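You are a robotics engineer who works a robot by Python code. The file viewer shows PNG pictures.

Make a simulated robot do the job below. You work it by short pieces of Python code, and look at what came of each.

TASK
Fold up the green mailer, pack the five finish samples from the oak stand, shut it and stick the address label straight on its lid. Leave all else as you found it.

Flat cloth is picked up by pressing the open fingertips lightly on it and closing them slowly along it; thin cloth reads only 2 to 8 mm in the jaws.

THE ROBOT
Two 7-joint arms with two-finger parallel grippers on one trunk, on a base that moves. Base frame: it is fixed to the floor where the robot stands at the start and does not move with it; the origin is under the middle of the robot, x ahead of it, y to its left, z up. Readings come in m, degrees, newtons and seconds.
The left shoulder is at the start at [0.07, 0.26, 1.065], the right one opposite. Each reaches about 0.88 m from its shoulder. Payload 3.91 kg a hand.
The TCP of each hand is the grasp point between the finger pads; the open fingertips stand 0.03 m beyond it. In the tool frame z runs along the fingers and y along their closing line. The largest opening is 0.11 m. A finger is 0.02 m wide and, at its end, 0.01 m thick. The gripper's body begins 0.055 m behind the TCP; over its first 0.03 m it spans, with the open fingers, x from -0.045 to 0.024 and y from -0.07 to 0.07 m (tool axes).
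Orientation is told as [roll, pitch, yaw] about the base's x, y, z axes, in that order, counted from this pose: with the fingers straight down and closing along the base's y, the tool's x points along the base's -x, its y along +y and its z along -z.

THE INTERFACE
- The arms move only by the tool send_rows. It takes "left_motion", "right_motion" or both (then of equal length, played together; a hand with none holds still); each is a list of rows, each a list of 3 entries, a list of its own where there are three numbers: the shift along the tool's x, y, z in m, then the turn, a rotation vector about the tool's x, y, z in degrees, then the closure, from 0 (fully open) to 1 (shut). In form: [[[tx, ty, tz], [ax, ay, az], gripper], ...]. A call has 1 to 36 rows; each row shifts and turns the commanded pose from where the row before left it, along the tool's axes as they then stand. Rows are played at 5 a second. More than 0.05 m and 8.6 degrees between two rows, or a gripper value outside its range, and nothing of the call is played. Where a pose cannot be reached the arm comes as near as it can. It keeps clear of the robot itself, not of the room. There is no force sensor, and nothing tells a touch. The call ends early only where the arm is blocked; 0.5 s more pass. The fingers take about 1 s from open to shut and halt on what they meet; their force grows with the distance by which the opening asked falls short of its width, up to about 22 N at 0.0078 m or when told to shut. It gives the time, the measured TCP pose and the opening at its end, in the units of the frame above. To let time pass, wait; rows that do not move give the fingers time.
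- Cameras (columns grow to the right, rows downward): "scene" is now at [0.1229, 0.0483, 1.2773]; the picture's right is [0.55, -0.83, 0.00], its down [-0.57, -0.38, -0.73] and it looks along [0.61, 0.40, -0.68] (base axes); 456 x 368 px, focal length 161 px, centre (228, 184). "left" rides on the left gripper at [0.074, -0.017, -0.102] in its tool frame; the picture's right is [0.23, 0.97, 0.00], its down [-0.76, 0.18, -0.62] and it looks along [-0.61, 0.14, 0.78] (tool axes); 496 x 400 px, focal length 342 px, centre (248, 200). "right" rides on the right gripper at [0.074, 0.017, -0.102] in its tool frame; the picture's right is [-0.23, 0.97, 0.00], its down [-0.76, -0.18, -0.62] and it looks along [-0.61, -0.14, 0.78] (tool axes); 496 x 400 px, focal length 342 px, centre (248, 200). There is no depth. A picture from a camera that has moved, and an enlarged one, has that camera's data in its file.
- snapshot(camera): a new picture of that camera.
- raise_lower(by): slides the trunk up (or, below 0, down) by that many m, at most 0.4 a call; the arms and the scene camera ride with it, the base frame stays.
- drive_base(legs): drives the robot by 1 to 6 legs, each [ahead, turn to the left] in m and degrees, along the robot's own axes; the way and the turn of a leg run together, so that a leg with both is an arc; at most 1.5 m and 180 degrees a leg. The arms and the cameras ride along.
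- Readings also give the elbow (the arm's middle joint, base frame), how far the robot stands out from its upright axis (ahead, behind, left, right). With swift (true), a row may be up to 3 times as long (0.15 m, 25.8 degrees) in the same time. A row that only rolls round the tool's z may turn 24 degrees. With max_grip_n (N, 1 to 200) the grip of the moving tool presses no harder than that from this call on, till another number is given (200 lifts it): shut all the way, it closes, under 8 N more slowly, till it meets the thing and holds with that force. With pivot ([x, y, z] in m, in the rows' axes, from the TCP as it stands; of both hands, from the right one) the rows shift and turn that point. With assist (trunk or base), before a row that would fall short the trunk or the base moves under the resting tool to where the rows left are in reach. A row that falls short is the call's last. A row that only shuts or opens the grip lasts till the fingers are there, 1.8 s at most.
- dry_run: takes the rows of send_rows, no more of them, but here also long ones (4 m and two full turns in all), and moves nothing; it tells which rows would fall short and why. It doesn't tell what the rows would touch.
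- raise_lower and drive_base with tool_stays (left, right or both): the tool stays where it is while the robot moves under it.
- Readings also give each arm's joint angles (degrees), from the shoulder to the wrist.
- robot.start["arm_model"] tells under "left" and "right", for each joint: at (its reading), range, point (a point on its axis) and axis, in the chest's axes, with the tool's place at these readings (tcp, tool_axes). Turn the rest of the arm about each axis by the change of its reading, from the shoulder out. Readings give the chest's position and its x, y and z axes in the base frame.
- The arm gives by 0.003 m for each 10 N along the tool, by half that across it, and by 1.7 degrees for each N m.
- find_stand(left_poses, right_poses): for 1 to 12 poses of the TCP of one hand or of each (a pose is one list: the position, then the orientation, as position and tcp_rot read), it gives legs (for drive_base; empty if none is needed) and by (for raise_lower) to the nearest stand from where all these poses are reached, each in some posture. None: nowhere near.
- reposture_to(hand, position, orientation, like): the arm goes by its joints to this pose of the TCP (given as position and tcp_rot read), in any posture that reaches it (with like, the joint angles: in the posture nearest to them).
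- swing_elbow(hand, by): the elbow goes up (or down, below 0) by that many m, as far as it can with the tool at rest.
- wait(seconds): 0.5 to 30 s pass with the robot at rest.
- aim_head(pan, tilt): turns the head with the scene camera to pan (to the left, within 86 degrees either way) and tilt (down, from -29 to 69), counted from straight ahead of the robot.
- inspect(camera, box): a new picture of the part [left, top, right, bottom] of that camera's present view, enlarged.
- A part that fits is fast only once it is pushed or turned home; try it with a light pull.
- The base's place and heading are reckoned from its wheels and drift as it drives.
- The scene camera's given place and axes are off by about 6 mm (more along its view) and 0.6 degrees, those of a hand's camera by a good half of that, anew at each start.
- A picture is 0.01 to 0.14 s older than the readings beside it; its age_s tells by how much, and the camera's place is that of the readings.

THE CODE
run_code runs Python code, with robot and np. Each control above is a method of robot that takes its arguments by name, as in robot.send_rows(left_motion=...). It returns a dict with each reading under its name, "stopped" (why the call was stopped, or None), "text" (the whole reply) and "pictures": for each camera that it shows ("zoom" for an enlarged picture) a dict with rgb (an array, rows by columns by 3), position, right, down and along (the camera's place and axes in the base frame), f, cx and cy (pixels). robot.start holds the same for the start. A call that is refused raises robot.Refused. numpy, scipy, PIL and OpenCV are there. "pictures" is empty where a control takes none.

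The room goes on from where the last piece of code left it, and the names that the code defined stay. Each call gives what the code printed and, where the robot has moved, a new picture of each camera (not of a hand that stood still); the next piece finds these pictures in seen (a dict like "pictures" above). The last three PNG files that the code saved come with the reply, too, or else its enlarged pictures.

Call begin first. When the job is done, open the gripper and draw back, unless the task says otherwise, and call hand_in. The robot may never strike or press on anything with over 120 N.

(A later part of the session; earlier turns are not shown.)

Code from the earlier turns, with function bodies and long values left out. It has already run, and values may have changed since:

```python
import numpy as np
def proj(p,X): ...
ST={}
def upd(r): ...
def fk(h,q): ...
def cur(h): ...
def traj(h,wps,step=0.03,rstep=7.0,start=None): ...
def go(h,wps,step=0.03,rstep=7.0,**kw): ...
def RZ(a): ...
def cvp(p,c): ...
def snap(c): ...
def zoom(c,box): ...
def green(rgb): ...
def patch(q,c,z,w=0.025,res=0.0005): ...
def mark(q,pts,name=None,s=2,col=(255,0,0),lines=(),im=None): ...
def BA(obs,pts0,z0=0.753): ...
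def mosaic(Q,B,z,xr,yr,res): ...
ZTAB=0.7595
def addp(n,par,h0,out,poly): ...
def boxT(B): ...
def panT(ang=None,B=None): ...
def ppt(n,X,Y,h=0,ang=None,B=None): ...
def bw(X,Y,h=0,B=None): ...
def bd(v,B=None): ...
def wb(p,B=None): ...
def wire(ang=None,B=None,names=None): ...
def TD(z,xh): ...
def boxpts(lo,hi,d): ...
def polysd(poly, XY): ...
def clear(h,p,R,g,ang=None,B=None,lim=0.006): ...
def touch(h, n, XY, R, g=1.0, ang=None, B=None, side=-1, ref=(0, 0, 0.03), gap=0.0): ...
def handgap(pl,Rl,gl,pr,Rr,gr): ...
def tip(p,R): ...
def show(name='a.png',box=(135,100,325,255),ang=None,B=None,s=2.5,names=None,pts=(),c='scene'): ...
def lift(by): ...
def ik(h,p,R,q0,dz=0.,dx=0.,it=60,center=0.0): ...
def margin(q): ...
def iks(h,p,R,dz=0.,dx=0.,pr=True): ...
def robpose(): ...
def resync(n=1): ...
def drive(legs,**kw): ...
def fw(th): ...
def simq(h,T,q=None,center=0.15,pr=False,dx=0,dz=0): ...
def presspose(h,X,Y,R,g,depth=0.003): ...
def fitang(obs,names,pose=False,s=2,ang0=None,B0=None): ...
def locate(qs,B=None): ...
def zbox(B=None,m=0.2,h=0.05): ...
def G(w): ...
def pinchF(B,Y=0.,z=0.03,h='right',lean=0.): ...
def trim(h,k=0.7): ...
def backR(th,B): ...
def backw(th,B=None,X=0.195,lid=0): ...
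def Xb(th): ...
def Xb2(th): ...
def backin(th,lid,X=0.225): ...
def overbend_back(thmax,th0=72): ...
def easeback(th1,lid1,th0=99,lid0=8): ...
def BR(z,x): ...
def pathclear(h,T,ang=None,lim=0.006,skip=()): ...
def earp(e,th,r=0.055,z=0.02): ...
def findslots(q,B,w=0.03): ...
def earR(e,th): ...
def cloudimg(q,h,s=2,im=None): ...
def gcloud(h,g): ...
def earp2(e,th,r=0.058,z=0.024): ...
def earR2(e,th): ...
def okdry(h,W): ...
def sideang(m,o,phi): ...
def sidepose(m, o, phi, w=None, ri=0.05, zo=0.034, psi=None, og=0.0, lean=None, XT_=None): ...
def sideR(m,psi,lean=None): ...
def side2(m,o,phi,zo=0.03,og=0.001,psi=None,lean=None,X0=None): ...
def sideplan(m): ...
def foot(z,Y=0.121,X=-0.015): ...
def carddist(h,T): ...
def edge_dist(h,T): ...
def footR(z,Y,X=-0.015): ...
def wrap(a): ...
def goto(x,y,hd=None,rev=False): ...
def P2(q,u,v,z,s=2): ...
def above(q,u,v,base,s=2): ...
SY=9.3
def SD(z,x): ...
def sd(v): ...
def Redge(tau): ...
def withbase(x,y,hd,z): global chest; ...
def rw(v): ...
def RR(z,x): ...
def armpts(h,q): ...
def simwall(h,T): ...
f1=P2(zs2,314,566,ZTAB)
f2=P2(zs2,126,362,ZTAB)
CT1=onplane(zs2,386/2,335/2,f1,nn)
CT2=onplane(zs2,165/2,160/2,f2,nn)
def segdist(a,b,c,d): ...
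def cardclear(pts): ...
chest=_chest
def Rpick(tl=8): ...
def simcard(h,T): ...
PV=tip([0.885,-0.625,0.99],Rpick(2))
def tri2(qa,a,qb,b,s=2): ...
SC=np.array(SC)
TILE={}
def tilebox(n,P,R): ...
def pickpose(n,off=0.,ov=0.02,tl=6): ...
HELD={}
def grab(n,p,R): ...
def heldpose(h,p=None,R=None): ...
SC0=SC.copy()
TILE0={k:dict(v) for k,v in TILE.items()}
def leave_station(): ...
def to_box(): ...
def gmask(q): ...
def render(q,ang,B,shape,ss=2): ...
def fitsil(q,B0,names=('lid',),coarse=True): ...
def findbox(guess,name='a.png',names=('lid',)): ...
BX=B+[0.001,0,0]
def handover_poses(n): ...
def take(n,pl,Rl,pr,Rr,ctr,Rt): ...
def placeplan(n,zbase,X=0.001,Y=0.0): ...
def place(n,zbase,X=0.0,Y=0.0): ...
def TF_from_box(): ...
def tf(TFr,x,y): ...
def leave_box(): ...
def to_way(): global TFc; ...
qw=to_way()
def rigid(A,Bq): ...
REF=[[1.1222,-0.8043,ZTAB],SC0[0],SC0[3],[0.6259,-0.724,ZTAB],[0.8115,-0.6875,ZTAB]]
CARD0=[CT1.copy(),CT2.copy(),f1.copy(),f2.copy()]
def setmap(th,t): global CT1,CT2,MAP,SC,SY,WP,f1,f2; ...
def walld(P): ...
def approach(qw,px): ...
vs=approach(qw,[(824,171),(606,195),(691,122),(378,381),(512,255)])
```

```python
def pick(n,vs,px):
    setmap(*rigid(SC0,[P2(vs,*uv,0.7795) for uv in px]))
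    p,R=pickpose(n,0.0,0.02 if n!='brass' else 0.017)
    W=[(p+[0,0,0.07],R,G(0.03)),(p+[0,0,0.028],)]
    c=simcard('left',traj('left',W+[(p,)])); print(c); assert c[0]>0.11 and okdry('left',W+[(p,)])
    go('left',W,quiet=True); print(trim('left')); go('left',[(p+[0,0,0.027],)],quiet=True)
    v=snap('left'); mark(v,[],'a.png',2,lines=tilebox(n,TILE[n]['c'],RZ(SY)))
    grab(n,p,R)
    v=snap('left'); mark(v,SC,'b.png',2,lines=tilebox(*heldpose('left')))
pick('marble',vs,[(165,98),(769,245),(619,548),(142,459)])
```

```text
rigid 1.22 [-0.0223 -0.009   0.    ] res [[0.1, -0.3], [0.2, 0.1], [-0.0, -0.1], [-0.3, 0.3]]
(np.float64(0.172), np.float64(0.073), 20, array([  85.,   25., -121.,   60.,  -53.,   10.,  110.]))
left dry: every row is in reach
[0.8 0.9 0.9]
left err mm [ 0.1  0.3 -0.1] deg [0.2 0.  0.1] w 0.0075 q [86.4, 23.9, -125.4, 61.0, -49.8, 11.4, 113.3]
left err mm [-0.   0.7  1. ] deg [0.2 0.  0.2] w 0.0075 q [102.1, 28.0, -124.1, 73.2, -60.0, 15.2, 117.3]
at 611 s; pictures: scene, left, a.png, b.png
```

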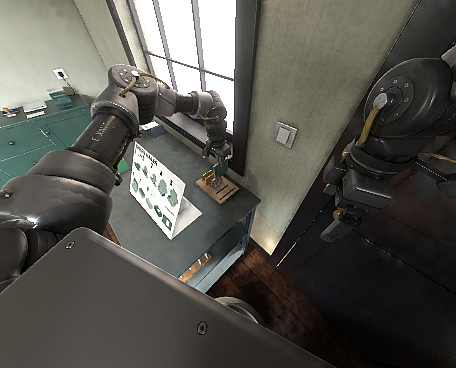

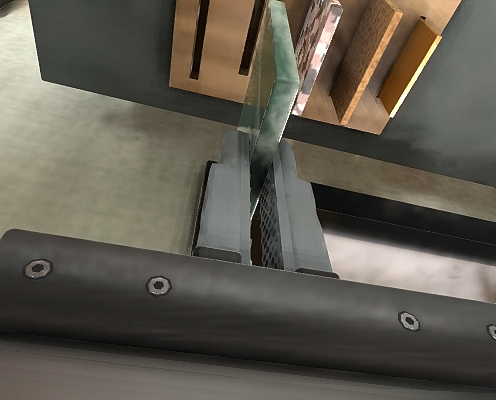

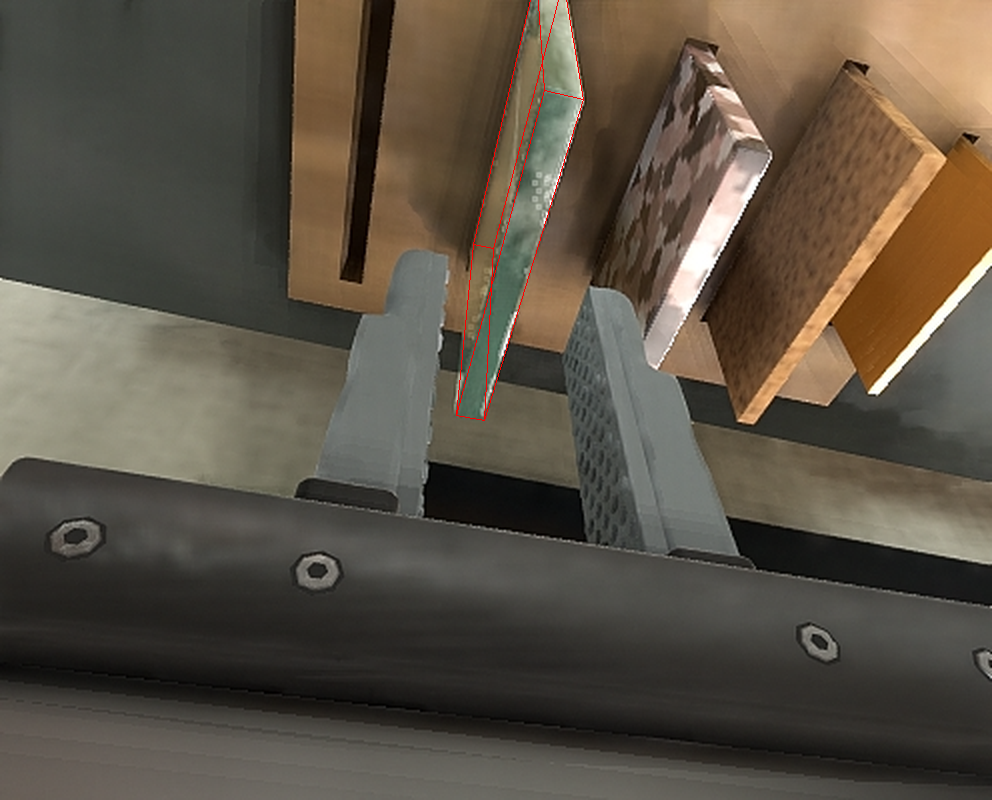

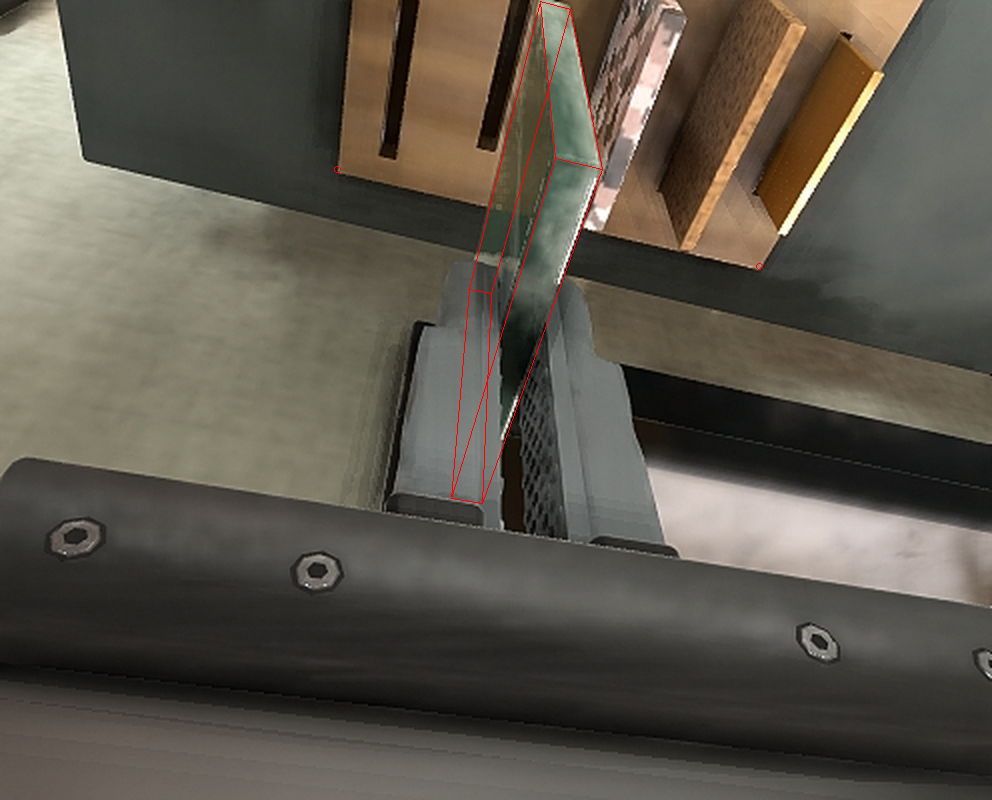

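```python
import inspect as _i
print(robpose(), ST.get('time') if hasattr(ST,'get') else None)
print(HELD)
```

```text
(array([ 0.5753, -1.2161,  0.    ]), np.float64(30.900000000000006)) None
{'left': ('marble', array([-0.0021, -0.    ,  0.0101]), array([[-0.9945,  0.    , -0.1045],
       [-0.    ,  1.    ,  0.    ],
       [ 0.1045, -0.    , -0.9945]]))}
at 611 s; pictures: none, as the robot has not moved
```

```python
leave_station(); to_box(); upd(robot.aim_head(pan=0,tilt=52)); go('right',[(rw([0.37,-0.27,-0.08]),)]); a,B,q=findbox(BX); print(a,B,BX,robpose(),ST['left_gripper_width'])
```

```text
leave (np.float64(0.236), np.float64(0.133), 5, array([ 140.,   41., -118.,  119.,  -79.,   35.,  103.])) (0.076, 5, array([ 140.,   41., -118.,  119.,  -79.,   35.,  103.]), array([ 0.56, -0.65,  1.51])) (274, 'wrist', 'wrist')
left dry: every row is in reach
left err mm [ 0.2 -1.4 -1.6] deg [ 0.1 -0.2  0.3] w 0.0075 q [143.0, 39.1, -123.5, 119.2, -73.9, 35.6, 104.3]
left (array([ 0.0003, -0.0008, -0.002 ]), array([-0.0468, -0.0884,  0.4362]))
right (array([ 0.0007,  0.0005, -0.0007]), array([-0.0515,  0.0857,  0.0003]))
[1.9218, 0.5243, 1.3319] None
[0.5, 0.284, 0.558, 0.393]
robot (array([ 0.0617, -1.4128,  0.    ]), np.float64(21.700000000000017)) None
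robot (array([-0.1106, -0.0918,  0.    ]), np.float64(8.400000000000006)) None
right err mm [-2.3  1.1 -1.1] deg [0. 0. 0.] w 0.1077 q [140.5, 42.1, -113.9, 138.1, -70.3, 32.9, 93.9]
fit [0.4609 0.0325 7.3106] {'lid': np.float64(2.189991103449509)} mismatch 0.124
{'lid': np.float64(2.189991103449509)} [0.4609 0.0325 7.3106] [0.501  0.0187 5.6851] (array([-0.1106, -0.0918,  0.    ]), np.float64(8.400000000000006)) 0.0075
at 639 s; pictures: scene, right, left, a.png
```

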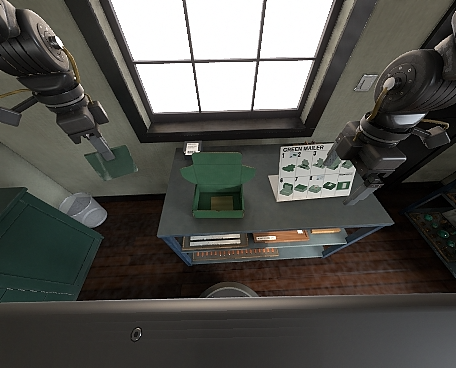

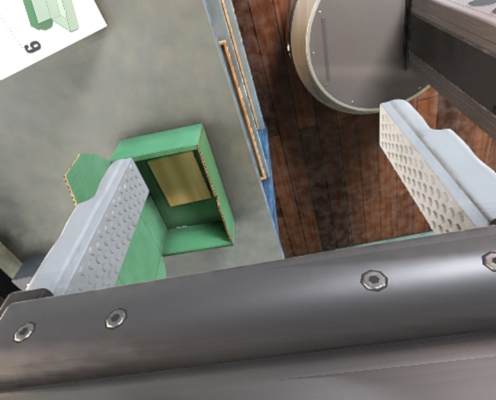

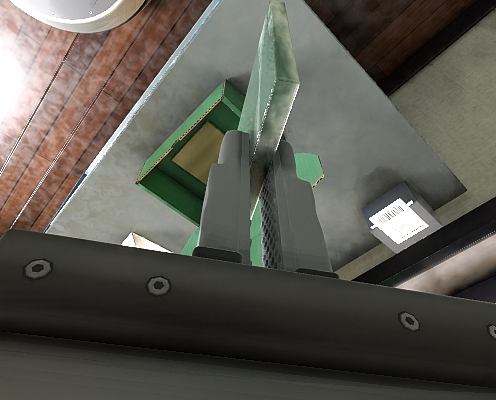

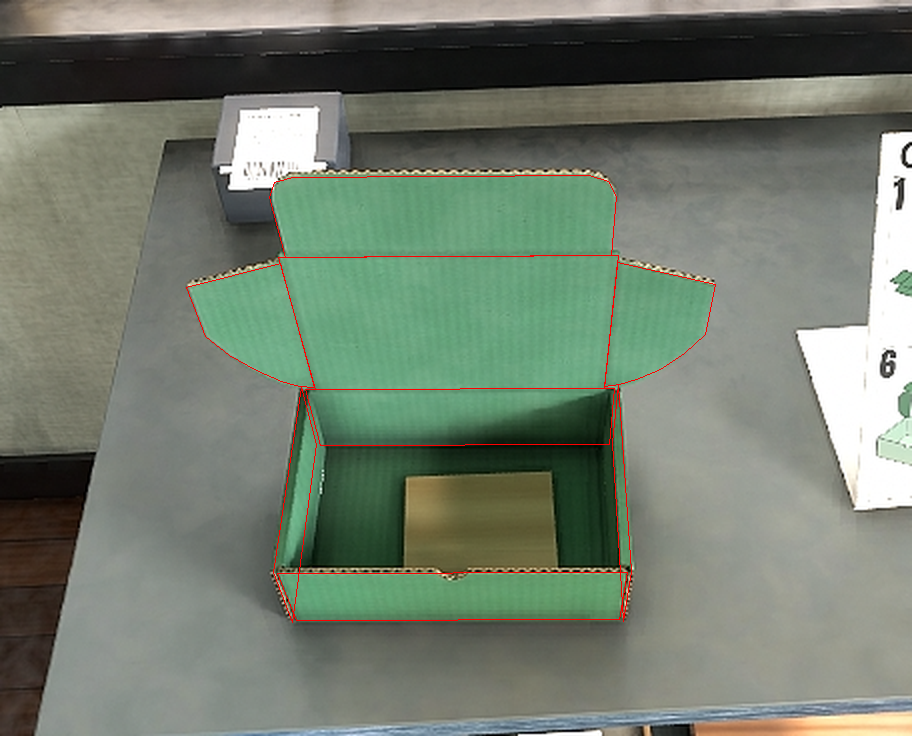

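```python
BX=B.copy()
drive([[0.05,0]]); lift(1.21-chest()[0][2]); a,B,q=findbox(BX); BX=B+[0.001,0,0]
n='marble'
pl,Rl,pr,Rr,ctr,Rt=handover_poses(n)
Wl=[(pl+bd([0,0.10,0.08]),BR([0,-0.5,-0.85],[1,0,0])),(pl,Rl)]; Wr=[(pr+bd([0,-0.10,0.10]),Rr,0.0),(pr+[0,0,0.04],)]
print(okdry('left',Wl),okdry('right',Wr+[(pr,)]),handgap(pl,Rl,G(0.0075),pr,Rr,0.0),handgap(pl,Rl,G(0.025),pr,Rr,G(0.088)))
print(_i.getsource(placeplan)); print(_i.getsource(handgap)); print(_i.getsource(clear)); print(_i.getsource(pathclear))
```

```text
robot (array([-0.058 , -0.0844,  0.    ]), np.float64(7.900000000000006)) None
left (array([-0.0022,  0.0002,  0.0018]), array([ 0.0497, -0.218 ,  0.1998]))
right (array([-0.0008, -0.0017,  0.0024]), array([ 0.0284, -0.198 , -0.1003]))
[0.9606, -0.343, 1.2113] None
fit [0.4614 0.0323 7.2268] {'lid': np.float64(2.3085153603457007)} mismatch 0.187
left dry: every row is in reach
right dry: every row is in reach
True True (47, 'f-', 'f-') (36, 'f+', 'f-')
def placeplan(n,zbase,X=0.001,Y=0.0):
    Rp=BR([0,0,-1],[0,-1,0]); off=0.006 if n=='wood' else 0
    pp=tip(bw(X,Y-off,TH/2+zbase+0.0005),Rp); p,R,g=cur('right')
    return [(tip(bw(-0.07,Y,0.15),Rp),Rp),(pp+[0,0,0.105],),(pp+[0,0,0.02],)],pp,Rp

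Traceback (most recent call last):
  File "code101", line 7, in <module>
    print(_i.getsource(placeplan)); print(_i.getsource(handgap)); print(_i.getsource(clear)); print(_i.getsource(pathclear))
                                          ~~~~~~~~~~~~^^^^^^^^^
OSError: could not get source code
at 644 s; pictures: scene, right, left, a.png
```

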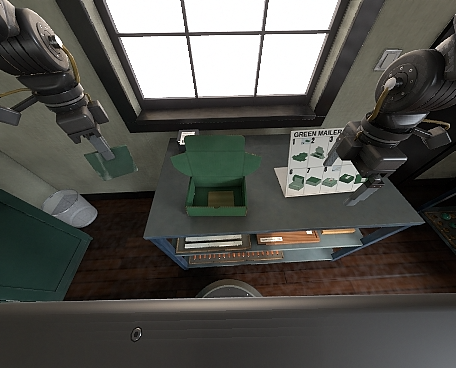

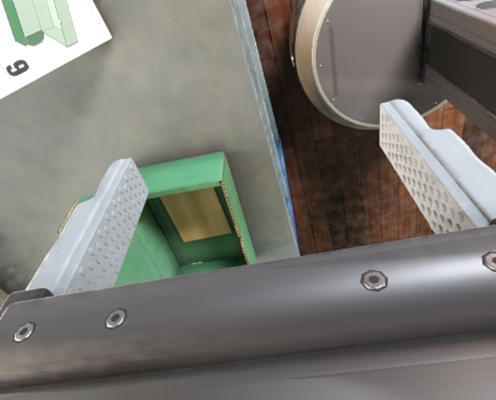

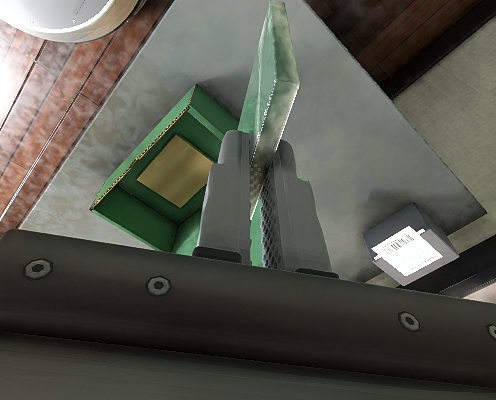

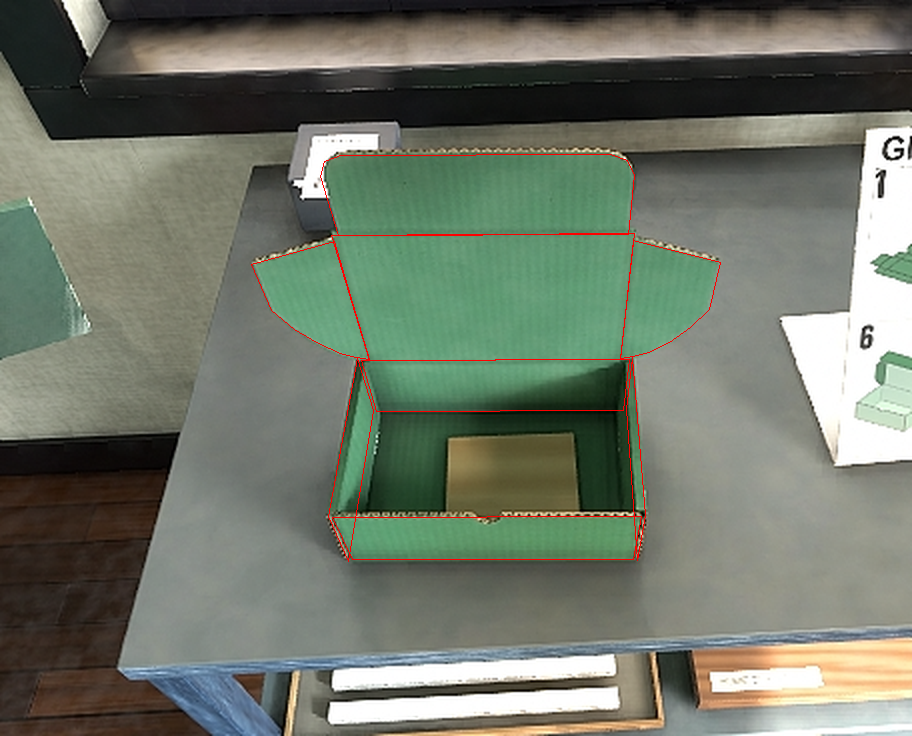

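```python
go('left',Wl); print(trim('left')); go('left',[(pl+[0,0,0.0005],)]); go('right',Wr); print(trim('right')); go('right',[(pr+[0,0,0.025],)])
mark(snap('right'),[],'a.png',2,lines=tilebox(*heldpose('left')))
q=zoom('scene',zbox(m=0.2,h=0.3)); mark(q,[],'b.png',2,lines=tilebox(*heldpose('left')))
```

```text
left err mm [-2.6  0.2  0.5] deg [ 0.1 -0.3  0.3] w 0.0075 q [72.2, 51.2, -115.2, 105.9, 15.4, 42.4, -29.0]
[-2.4  0.8  0.9]
left err mm [ 0.  -0.4  0.2] deg [ 0.1 -0.1  0.1] w 0.0075 q [72.2, 51.0, -115.2, 105.8, 15.3, 42.2, -28.9]
right err mm [-0.1  0.8  1.5] deg [-0.   0.1 -0. ] w 0.1077 q [118.1, -12.3, -110.9, 95.6, -60.2, 24.6, 110.5]
[-0.3  0.3  1.7]
right err mm [-0.8  0.8 -1.7] deg [-0.   0.   0.1] w 0.1077 q [116.1, -12.8, -111.9, 95.4, -59.8, 22.7, 110.4]
at 654 s; pictures: scene, right, left, a.png, b.png
```

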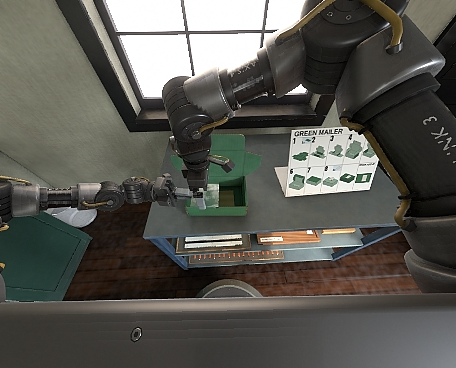

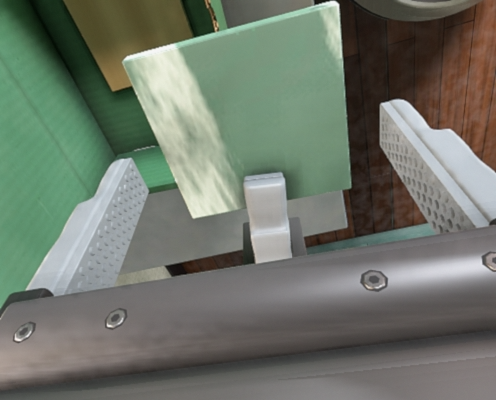

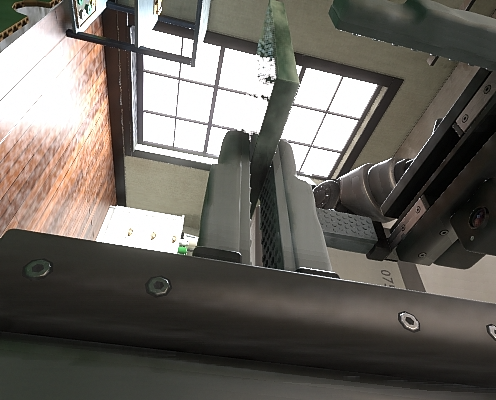

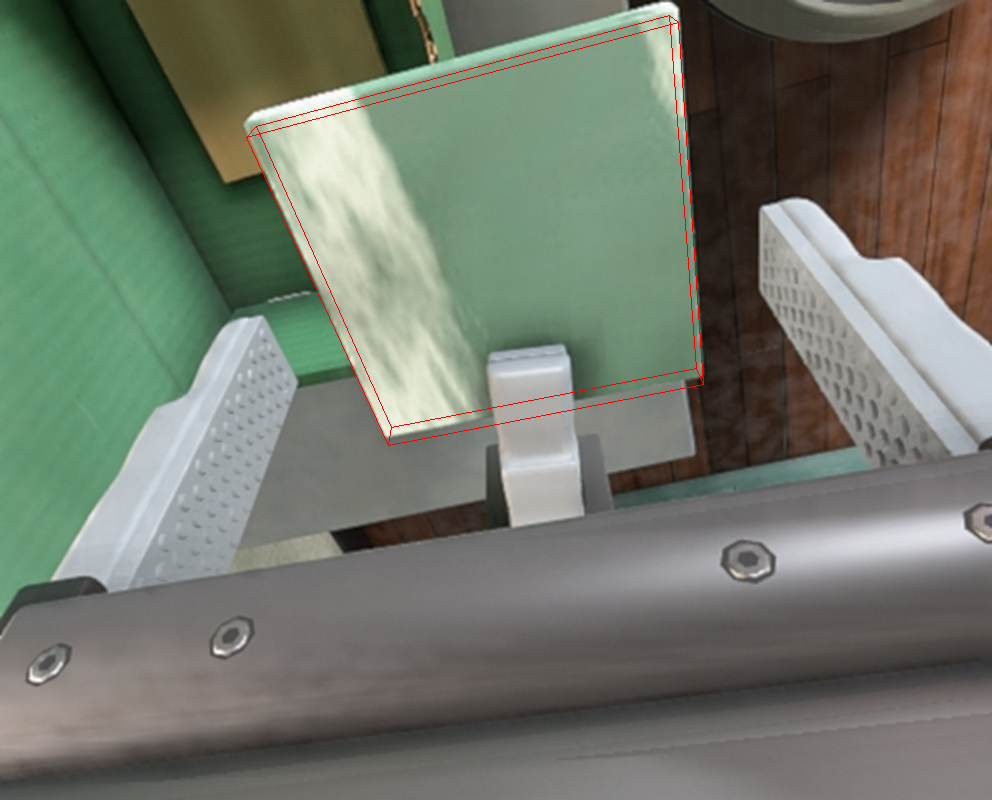

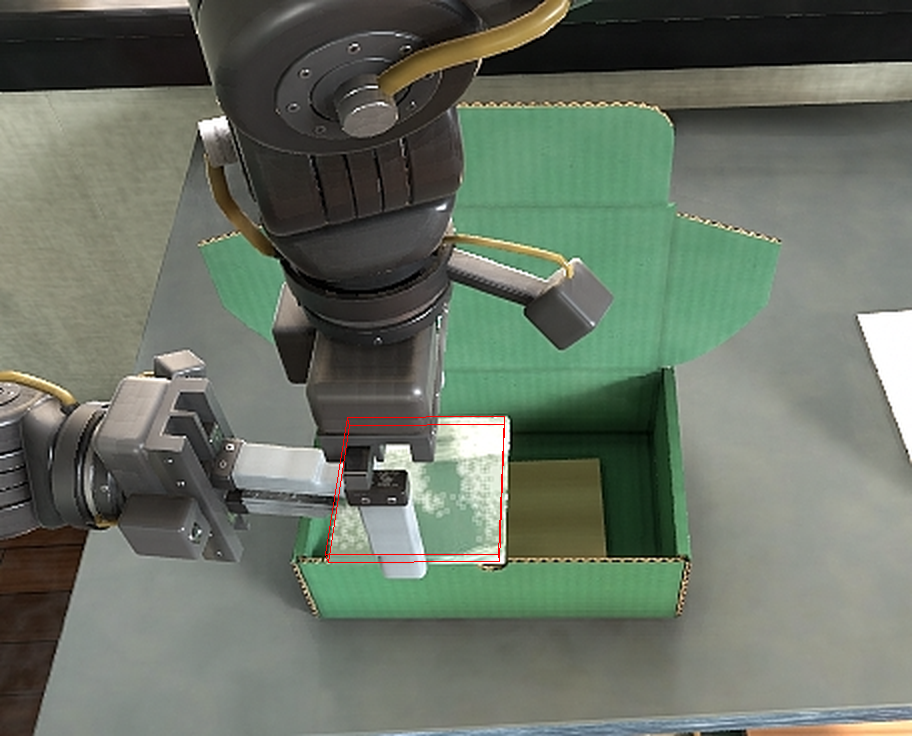

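```python
take(n,pl,Rl,pr,Rr,ctr,Rt)
mark(snap('right'),[],'a.png',2,lines=tilebox(*heldpose('right')))
print(ST['right_gripper_width'])
```

```text
right err mm [0.  1.5 0.7] deg [ 0.1 -0.2 -0.1] w 0.0899 q [113.4, -13.5, -113.3, 95.2, -59.3, 19.9, 110.5]
0.0899
at 662 s; pictures: scene, right, left, a.png
```

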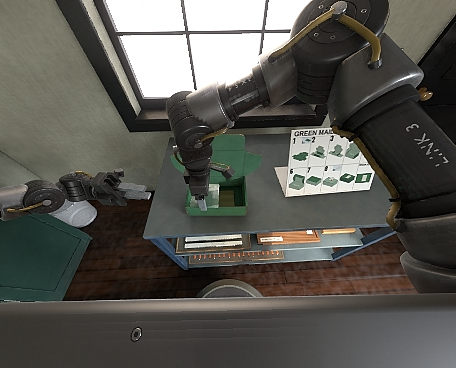

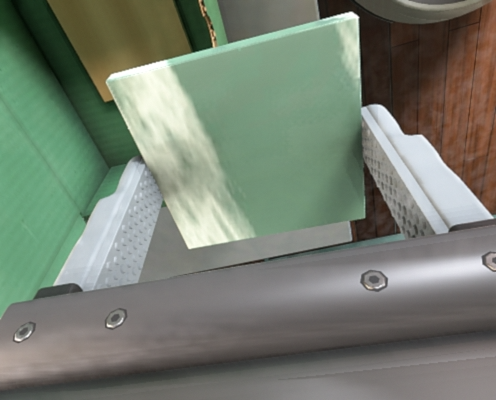

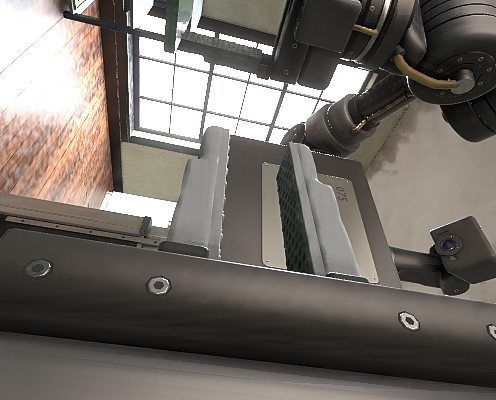

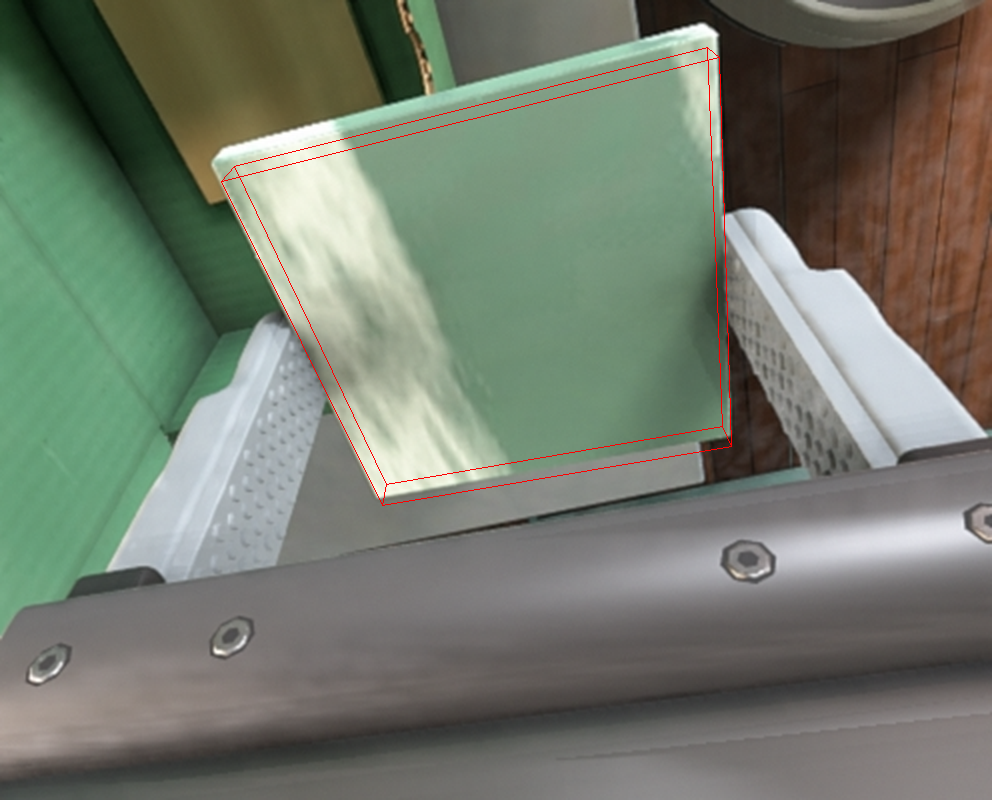

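```python
place(n,0.006,X=0,Y=-0.008)
```

```text
right dry: every row is in reach
[-0.6  1.1  0.1]
[ 1.5 -0.4 -0.4]
right err mm [-0.6 -0.2 -0.1] deg [-0.1 -0.  -0. ] w 0.0899 q [87.6, -12.6, -122.6, 64.6, -59.6, 10.9, 81.9]
right err mm [-0.2 -0.9  0.7] deg [ 0.2  0.1 -0.3] w 0.1074 q [141.1, 42.7, -115.0, 137.4, -70.5, 33.0, 92.9]
at 674 s; pictures: scene, right, a.png, b.png
```

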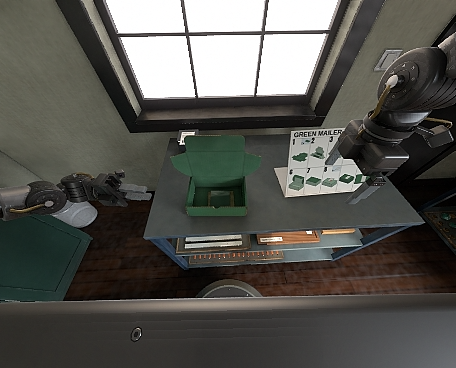

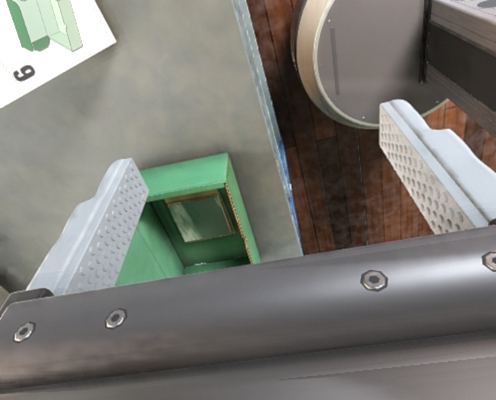

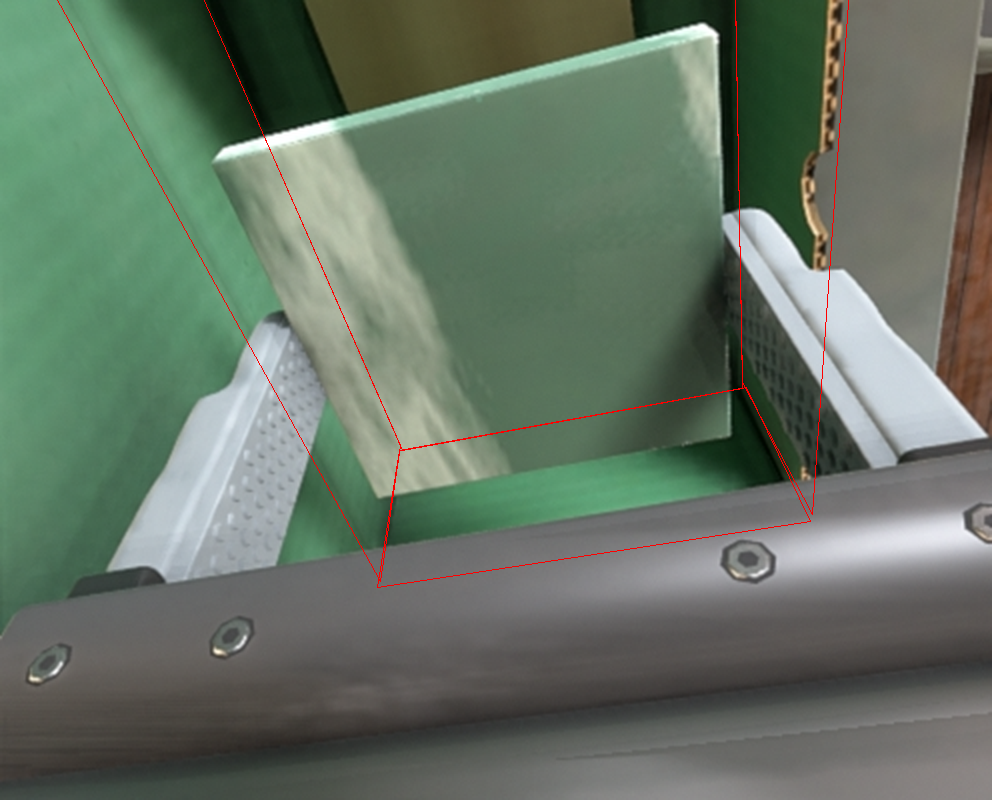

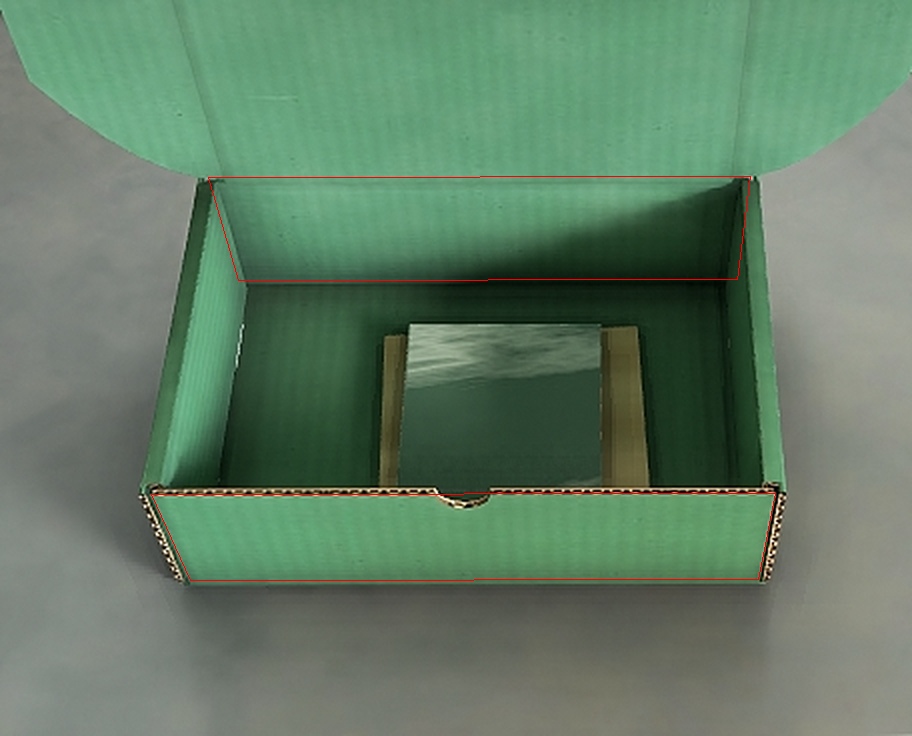

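```python
HELD.pop('left',None); leave_box(); qw=to_way()
```

```text
left dry: every row is in reach
right dry: every row is in reach
left err mm [-2.3 -2.4  2.4] deg [-0.2  0.1 -0.2] w 0.0295 q [143.6, 38.7, -124.8, 118.3, -73.1, 36.3, 103.0]
right err mm [0.2 1.4 1.1] deg [-0.1 -0.1  0.1] w 0.1074 q [136.7, 13.8, -103.4, 125.1, -60.5, 35.7, 115.5]
left (array([ 0.0007, -0.0005,  0.0011]), array([-0.1255,  0.1557,  0.0362]))
right (array([0.0013, 0.0005, 0.    ]), array([0.099 , 0.0138, 0.1   ]))
[0.9598, -0.3419, 1.337] None
[0.503, 0.284, 0.555, 0.394]
robot (array([-0.1146, -0.0917,  0.    ]), np.float64(7.900000000000006)) None
robot (array([ 0.04  , -1.3906,  0.    ]), np.float64(21.000000000000014)) None
at 702 s; pictures: scene, right, left, a.png
```

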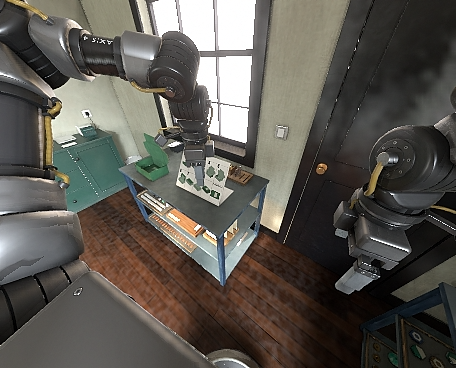

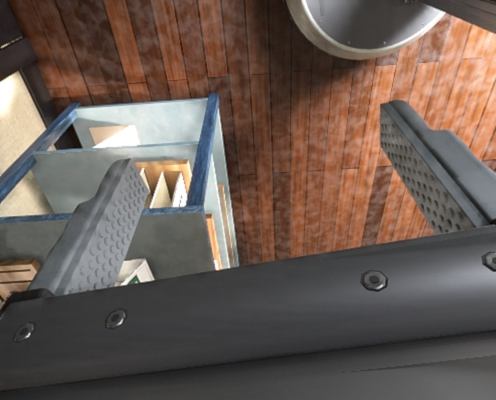

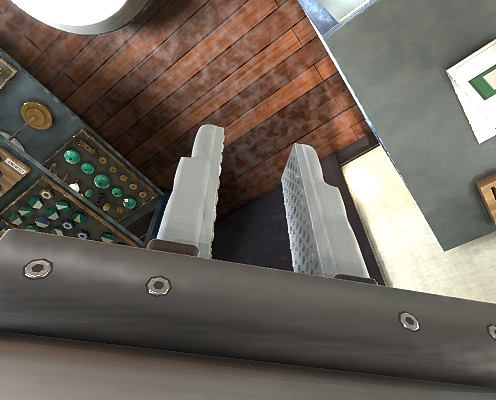

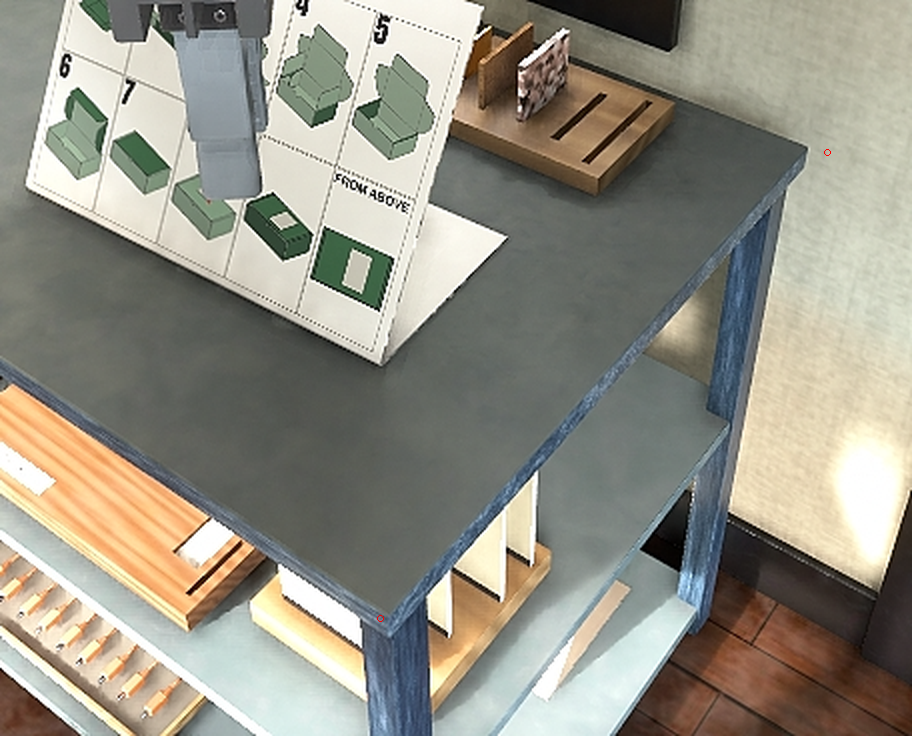

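```python
vs=approach(qw,[(808,148),(597,179),(676,103),(381,365),(508,238)])
```

```text
rigid 3.01 [-0.0617  0.0055  0.    ] res [[3.6, 0.3], [0.6, -0.7], [-0.8, -1.1], [-0.9, 0.4], [-2.4, 1.1]]
target [ 0.5815 -1.1803  0.    ] 33.30784489052059
robot (array([ 0.4628, -1.2249,  0.    ]), np.float64(21.30000000000001)) None
robot (array([ 0.584 , -1.1795,  0.    ]), np.float64(33.70000000000002)) None
left (array([-0.0002, -0.0003, -0.0007]), array([ 0.0903, -0.0431, -0.    ]))
right (array([-0.0022,  0.0006,  0.0004]), array([0., 0., 0.]))
[1.8854, 0.5236, 1.2896] None
(np.float64(0.176), np.float64(0.088), 13, array([ 109.,   39., -126.,   93.,  -63.,   12.,  121.])) (0.153, 13, array([ 109.,   39., -126.,   93.,  -63.,   12.,  121.]), array([ 0.62, -0.57,  1.37])) (370, 'wrist', 'bulge') right arm 0.185884940487455
left dry: every row is in reach
left err mm [-0.9 -1.2 -1.9] deg [-0.3  0.1 -0.2] w 0.11 q [108.5, 39.5, -124.9, 92.7, -64.7, 12.4, 120.1]
[-0.3 -1.4 -1.4]
at 715 s; pictures: scene, right, left, a.png
```

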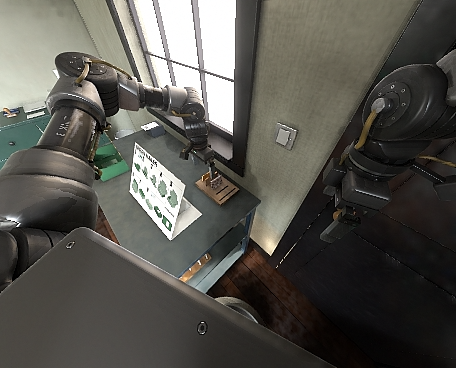

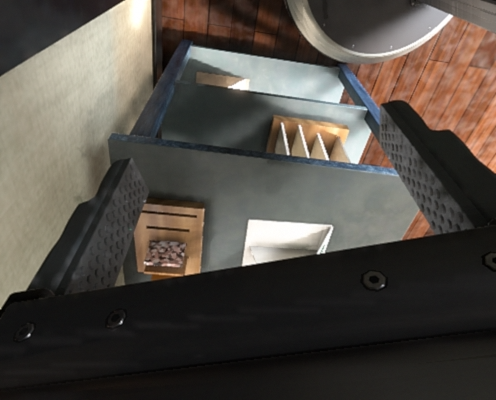

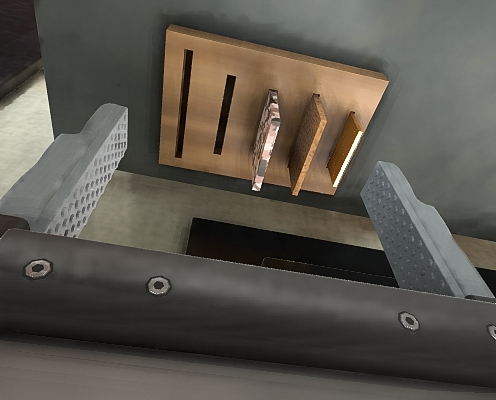

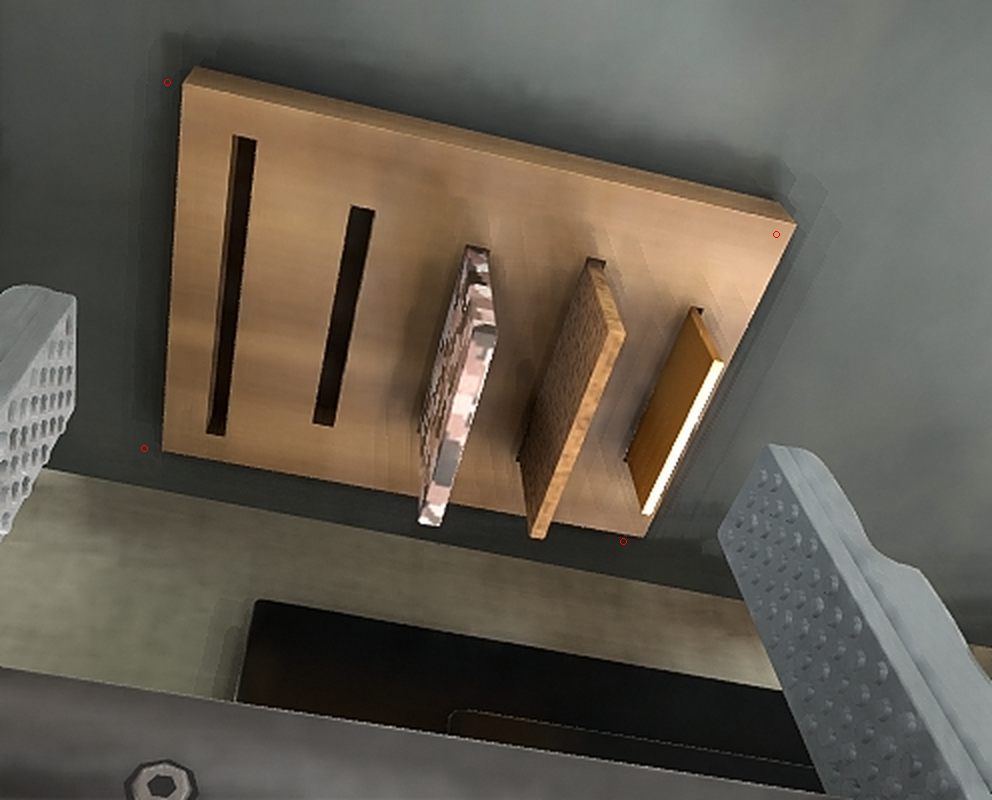

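```python
n='granite'; pick(n,vs,[(183,84),(796,224),(643,537),(163,450)])
```

```text
rigid 4.02 [-0.0752 -0.0066  0.    ] res [[-0.1, -0.1], [0.4, 0.1], [-0.4, -0.2], [0.1, 0.1]]
(np.float64(0.168), np.float64(0.074), 21, array([  84.,   25., -123.,   52.,  -51.,   15.,  105.]))
left dry: every row is in reach
[1.  0.4 0.8]
left err mm [0.7 1.4 0.3] deg [ 0. -0. -0.] w 0.0077 q [84.3, 24.6, -125.5, 52.1, -49.5, 16.1, 106.0]
left err mm [-0.1 -0.2  0.1] deg [ 0. -0. -0.] w 0.0077 q [98.6, 29.7, -122.5, 65.3, -61.0, 16.5, 108.5]
at 730 s; pictures: scene, left, a.png, b.png
```

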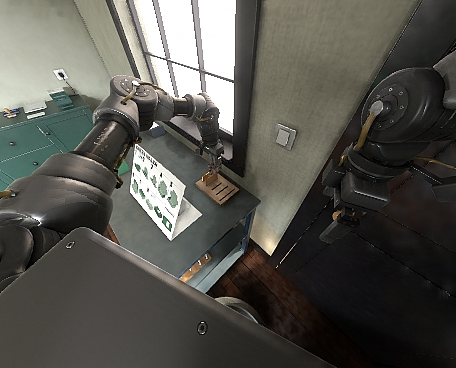

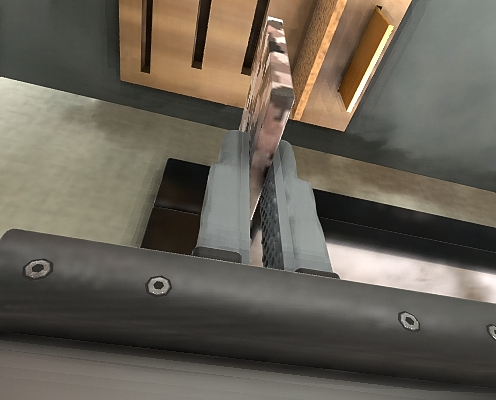

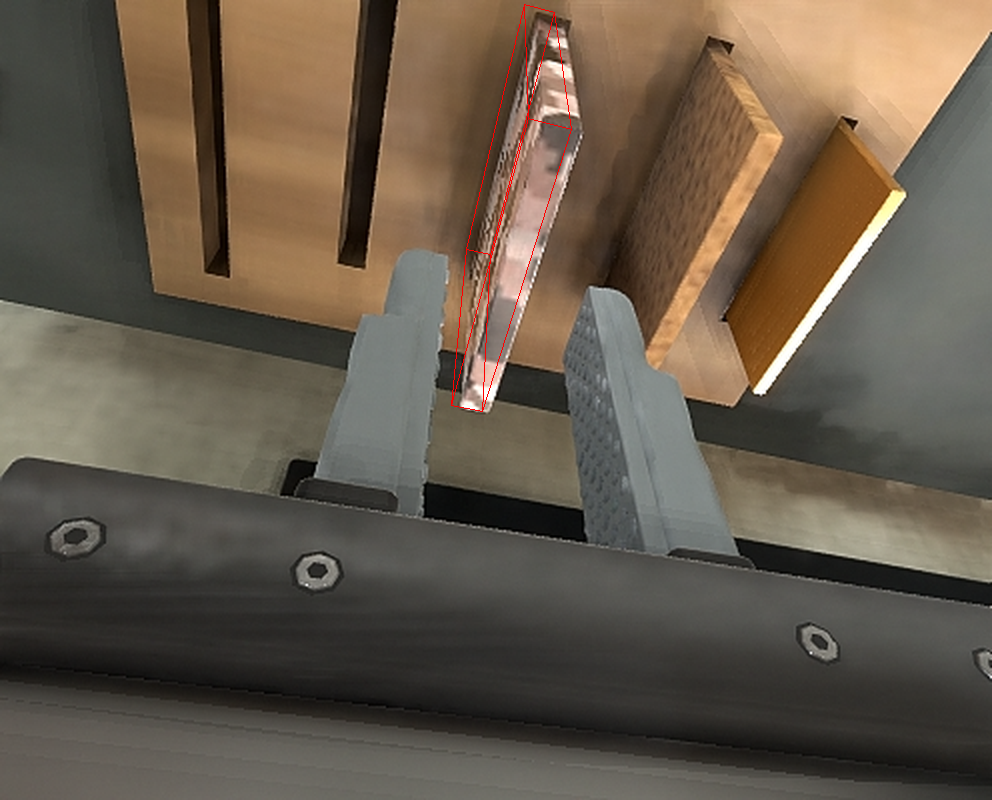

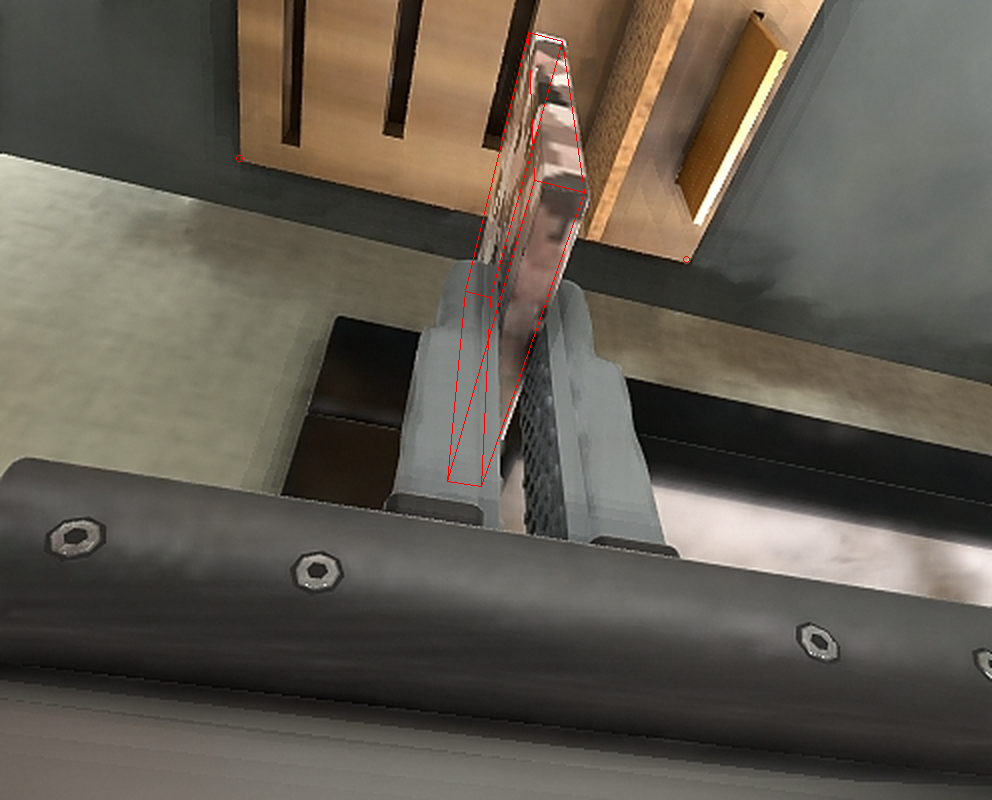

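```python
def to_box2():
    global BX
    Bp=BX+np.array([-0.04,0.014,1.6]); t=np.array([Bp[0],Bp[1],0])+RZ(Bp[2]+0.7)@np.array([-0.60,-0.02,0])
    drive([[0,-10],[-0.55,0]]); goto(t[0],t[1],Bp[2]+0.7)
    upd(robot.aim_head(pan=0,tilt=52)); go('right',[(rw([0.37,-0.27,-0.08]),)]); a,B,q=findbox(Bp); BX=B.copy()
    p,h=robpose(); rel=RZ(h).T@(np.array([BX[0],BX[1],0])-p); print('rel',rel,BX[2]-h); return rel
leave_station(); rel=to_box2(); print(ST['left_gripper_width'])
```

```text
leave (np.float64(0.231), np.float64(0.129), 4, array([ 139.,   41., -117.,  118.,  -80.,   35.,  103.])) (0.075, 4, array([ 139.,   41., -117.,  118.,  -80.,   35.,  103.]), array([ 0.55, -0.62,  1.51])) (276, 'wrist', 'wrist')
left dry: every row is in reach
left err mm [-1.1 -0.6  2.1] deg [ 0.3 -0.1  0.1] w 0.0077 q [143.2, 39.0, -123.4, 118.8, -74.4, 35.8, 103.6]
left (array([-0.0004,  0.0002,  0.0009]), array([0.2235, 0.0053, 0.2361]))
right (array([ 0.0006,  0.002 , -0.0021]), array([0., 0., 0.]))
[1.8848, 0.5241, 1.3371] None
[0.501, 0.284, 0.557, 0.394]
robot (array([ 0.0839, -1.3981,  0.    ]), np.float64(24.10000000000001)) None
robot (array([-0.1595, -0.0918,  0.    ]), np.float64(9.800000000000011)) None
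right err mm [-1.8 -2.5 -2.3] deg [0. 0. 0.] w 0.1074 q [140.8, 42.5, -115.5, 136.9, -70.3, 32.4, 91.9]
fit [0.4019 0.0482 9.9855] {'lid': np.float64(2.223574075789824)} mismatch 0.052
rel [0.577  0.0424 0.    ] 0.18545371022558044
0.0077
at 757 s; pictures: scene, right, left, a.png
```

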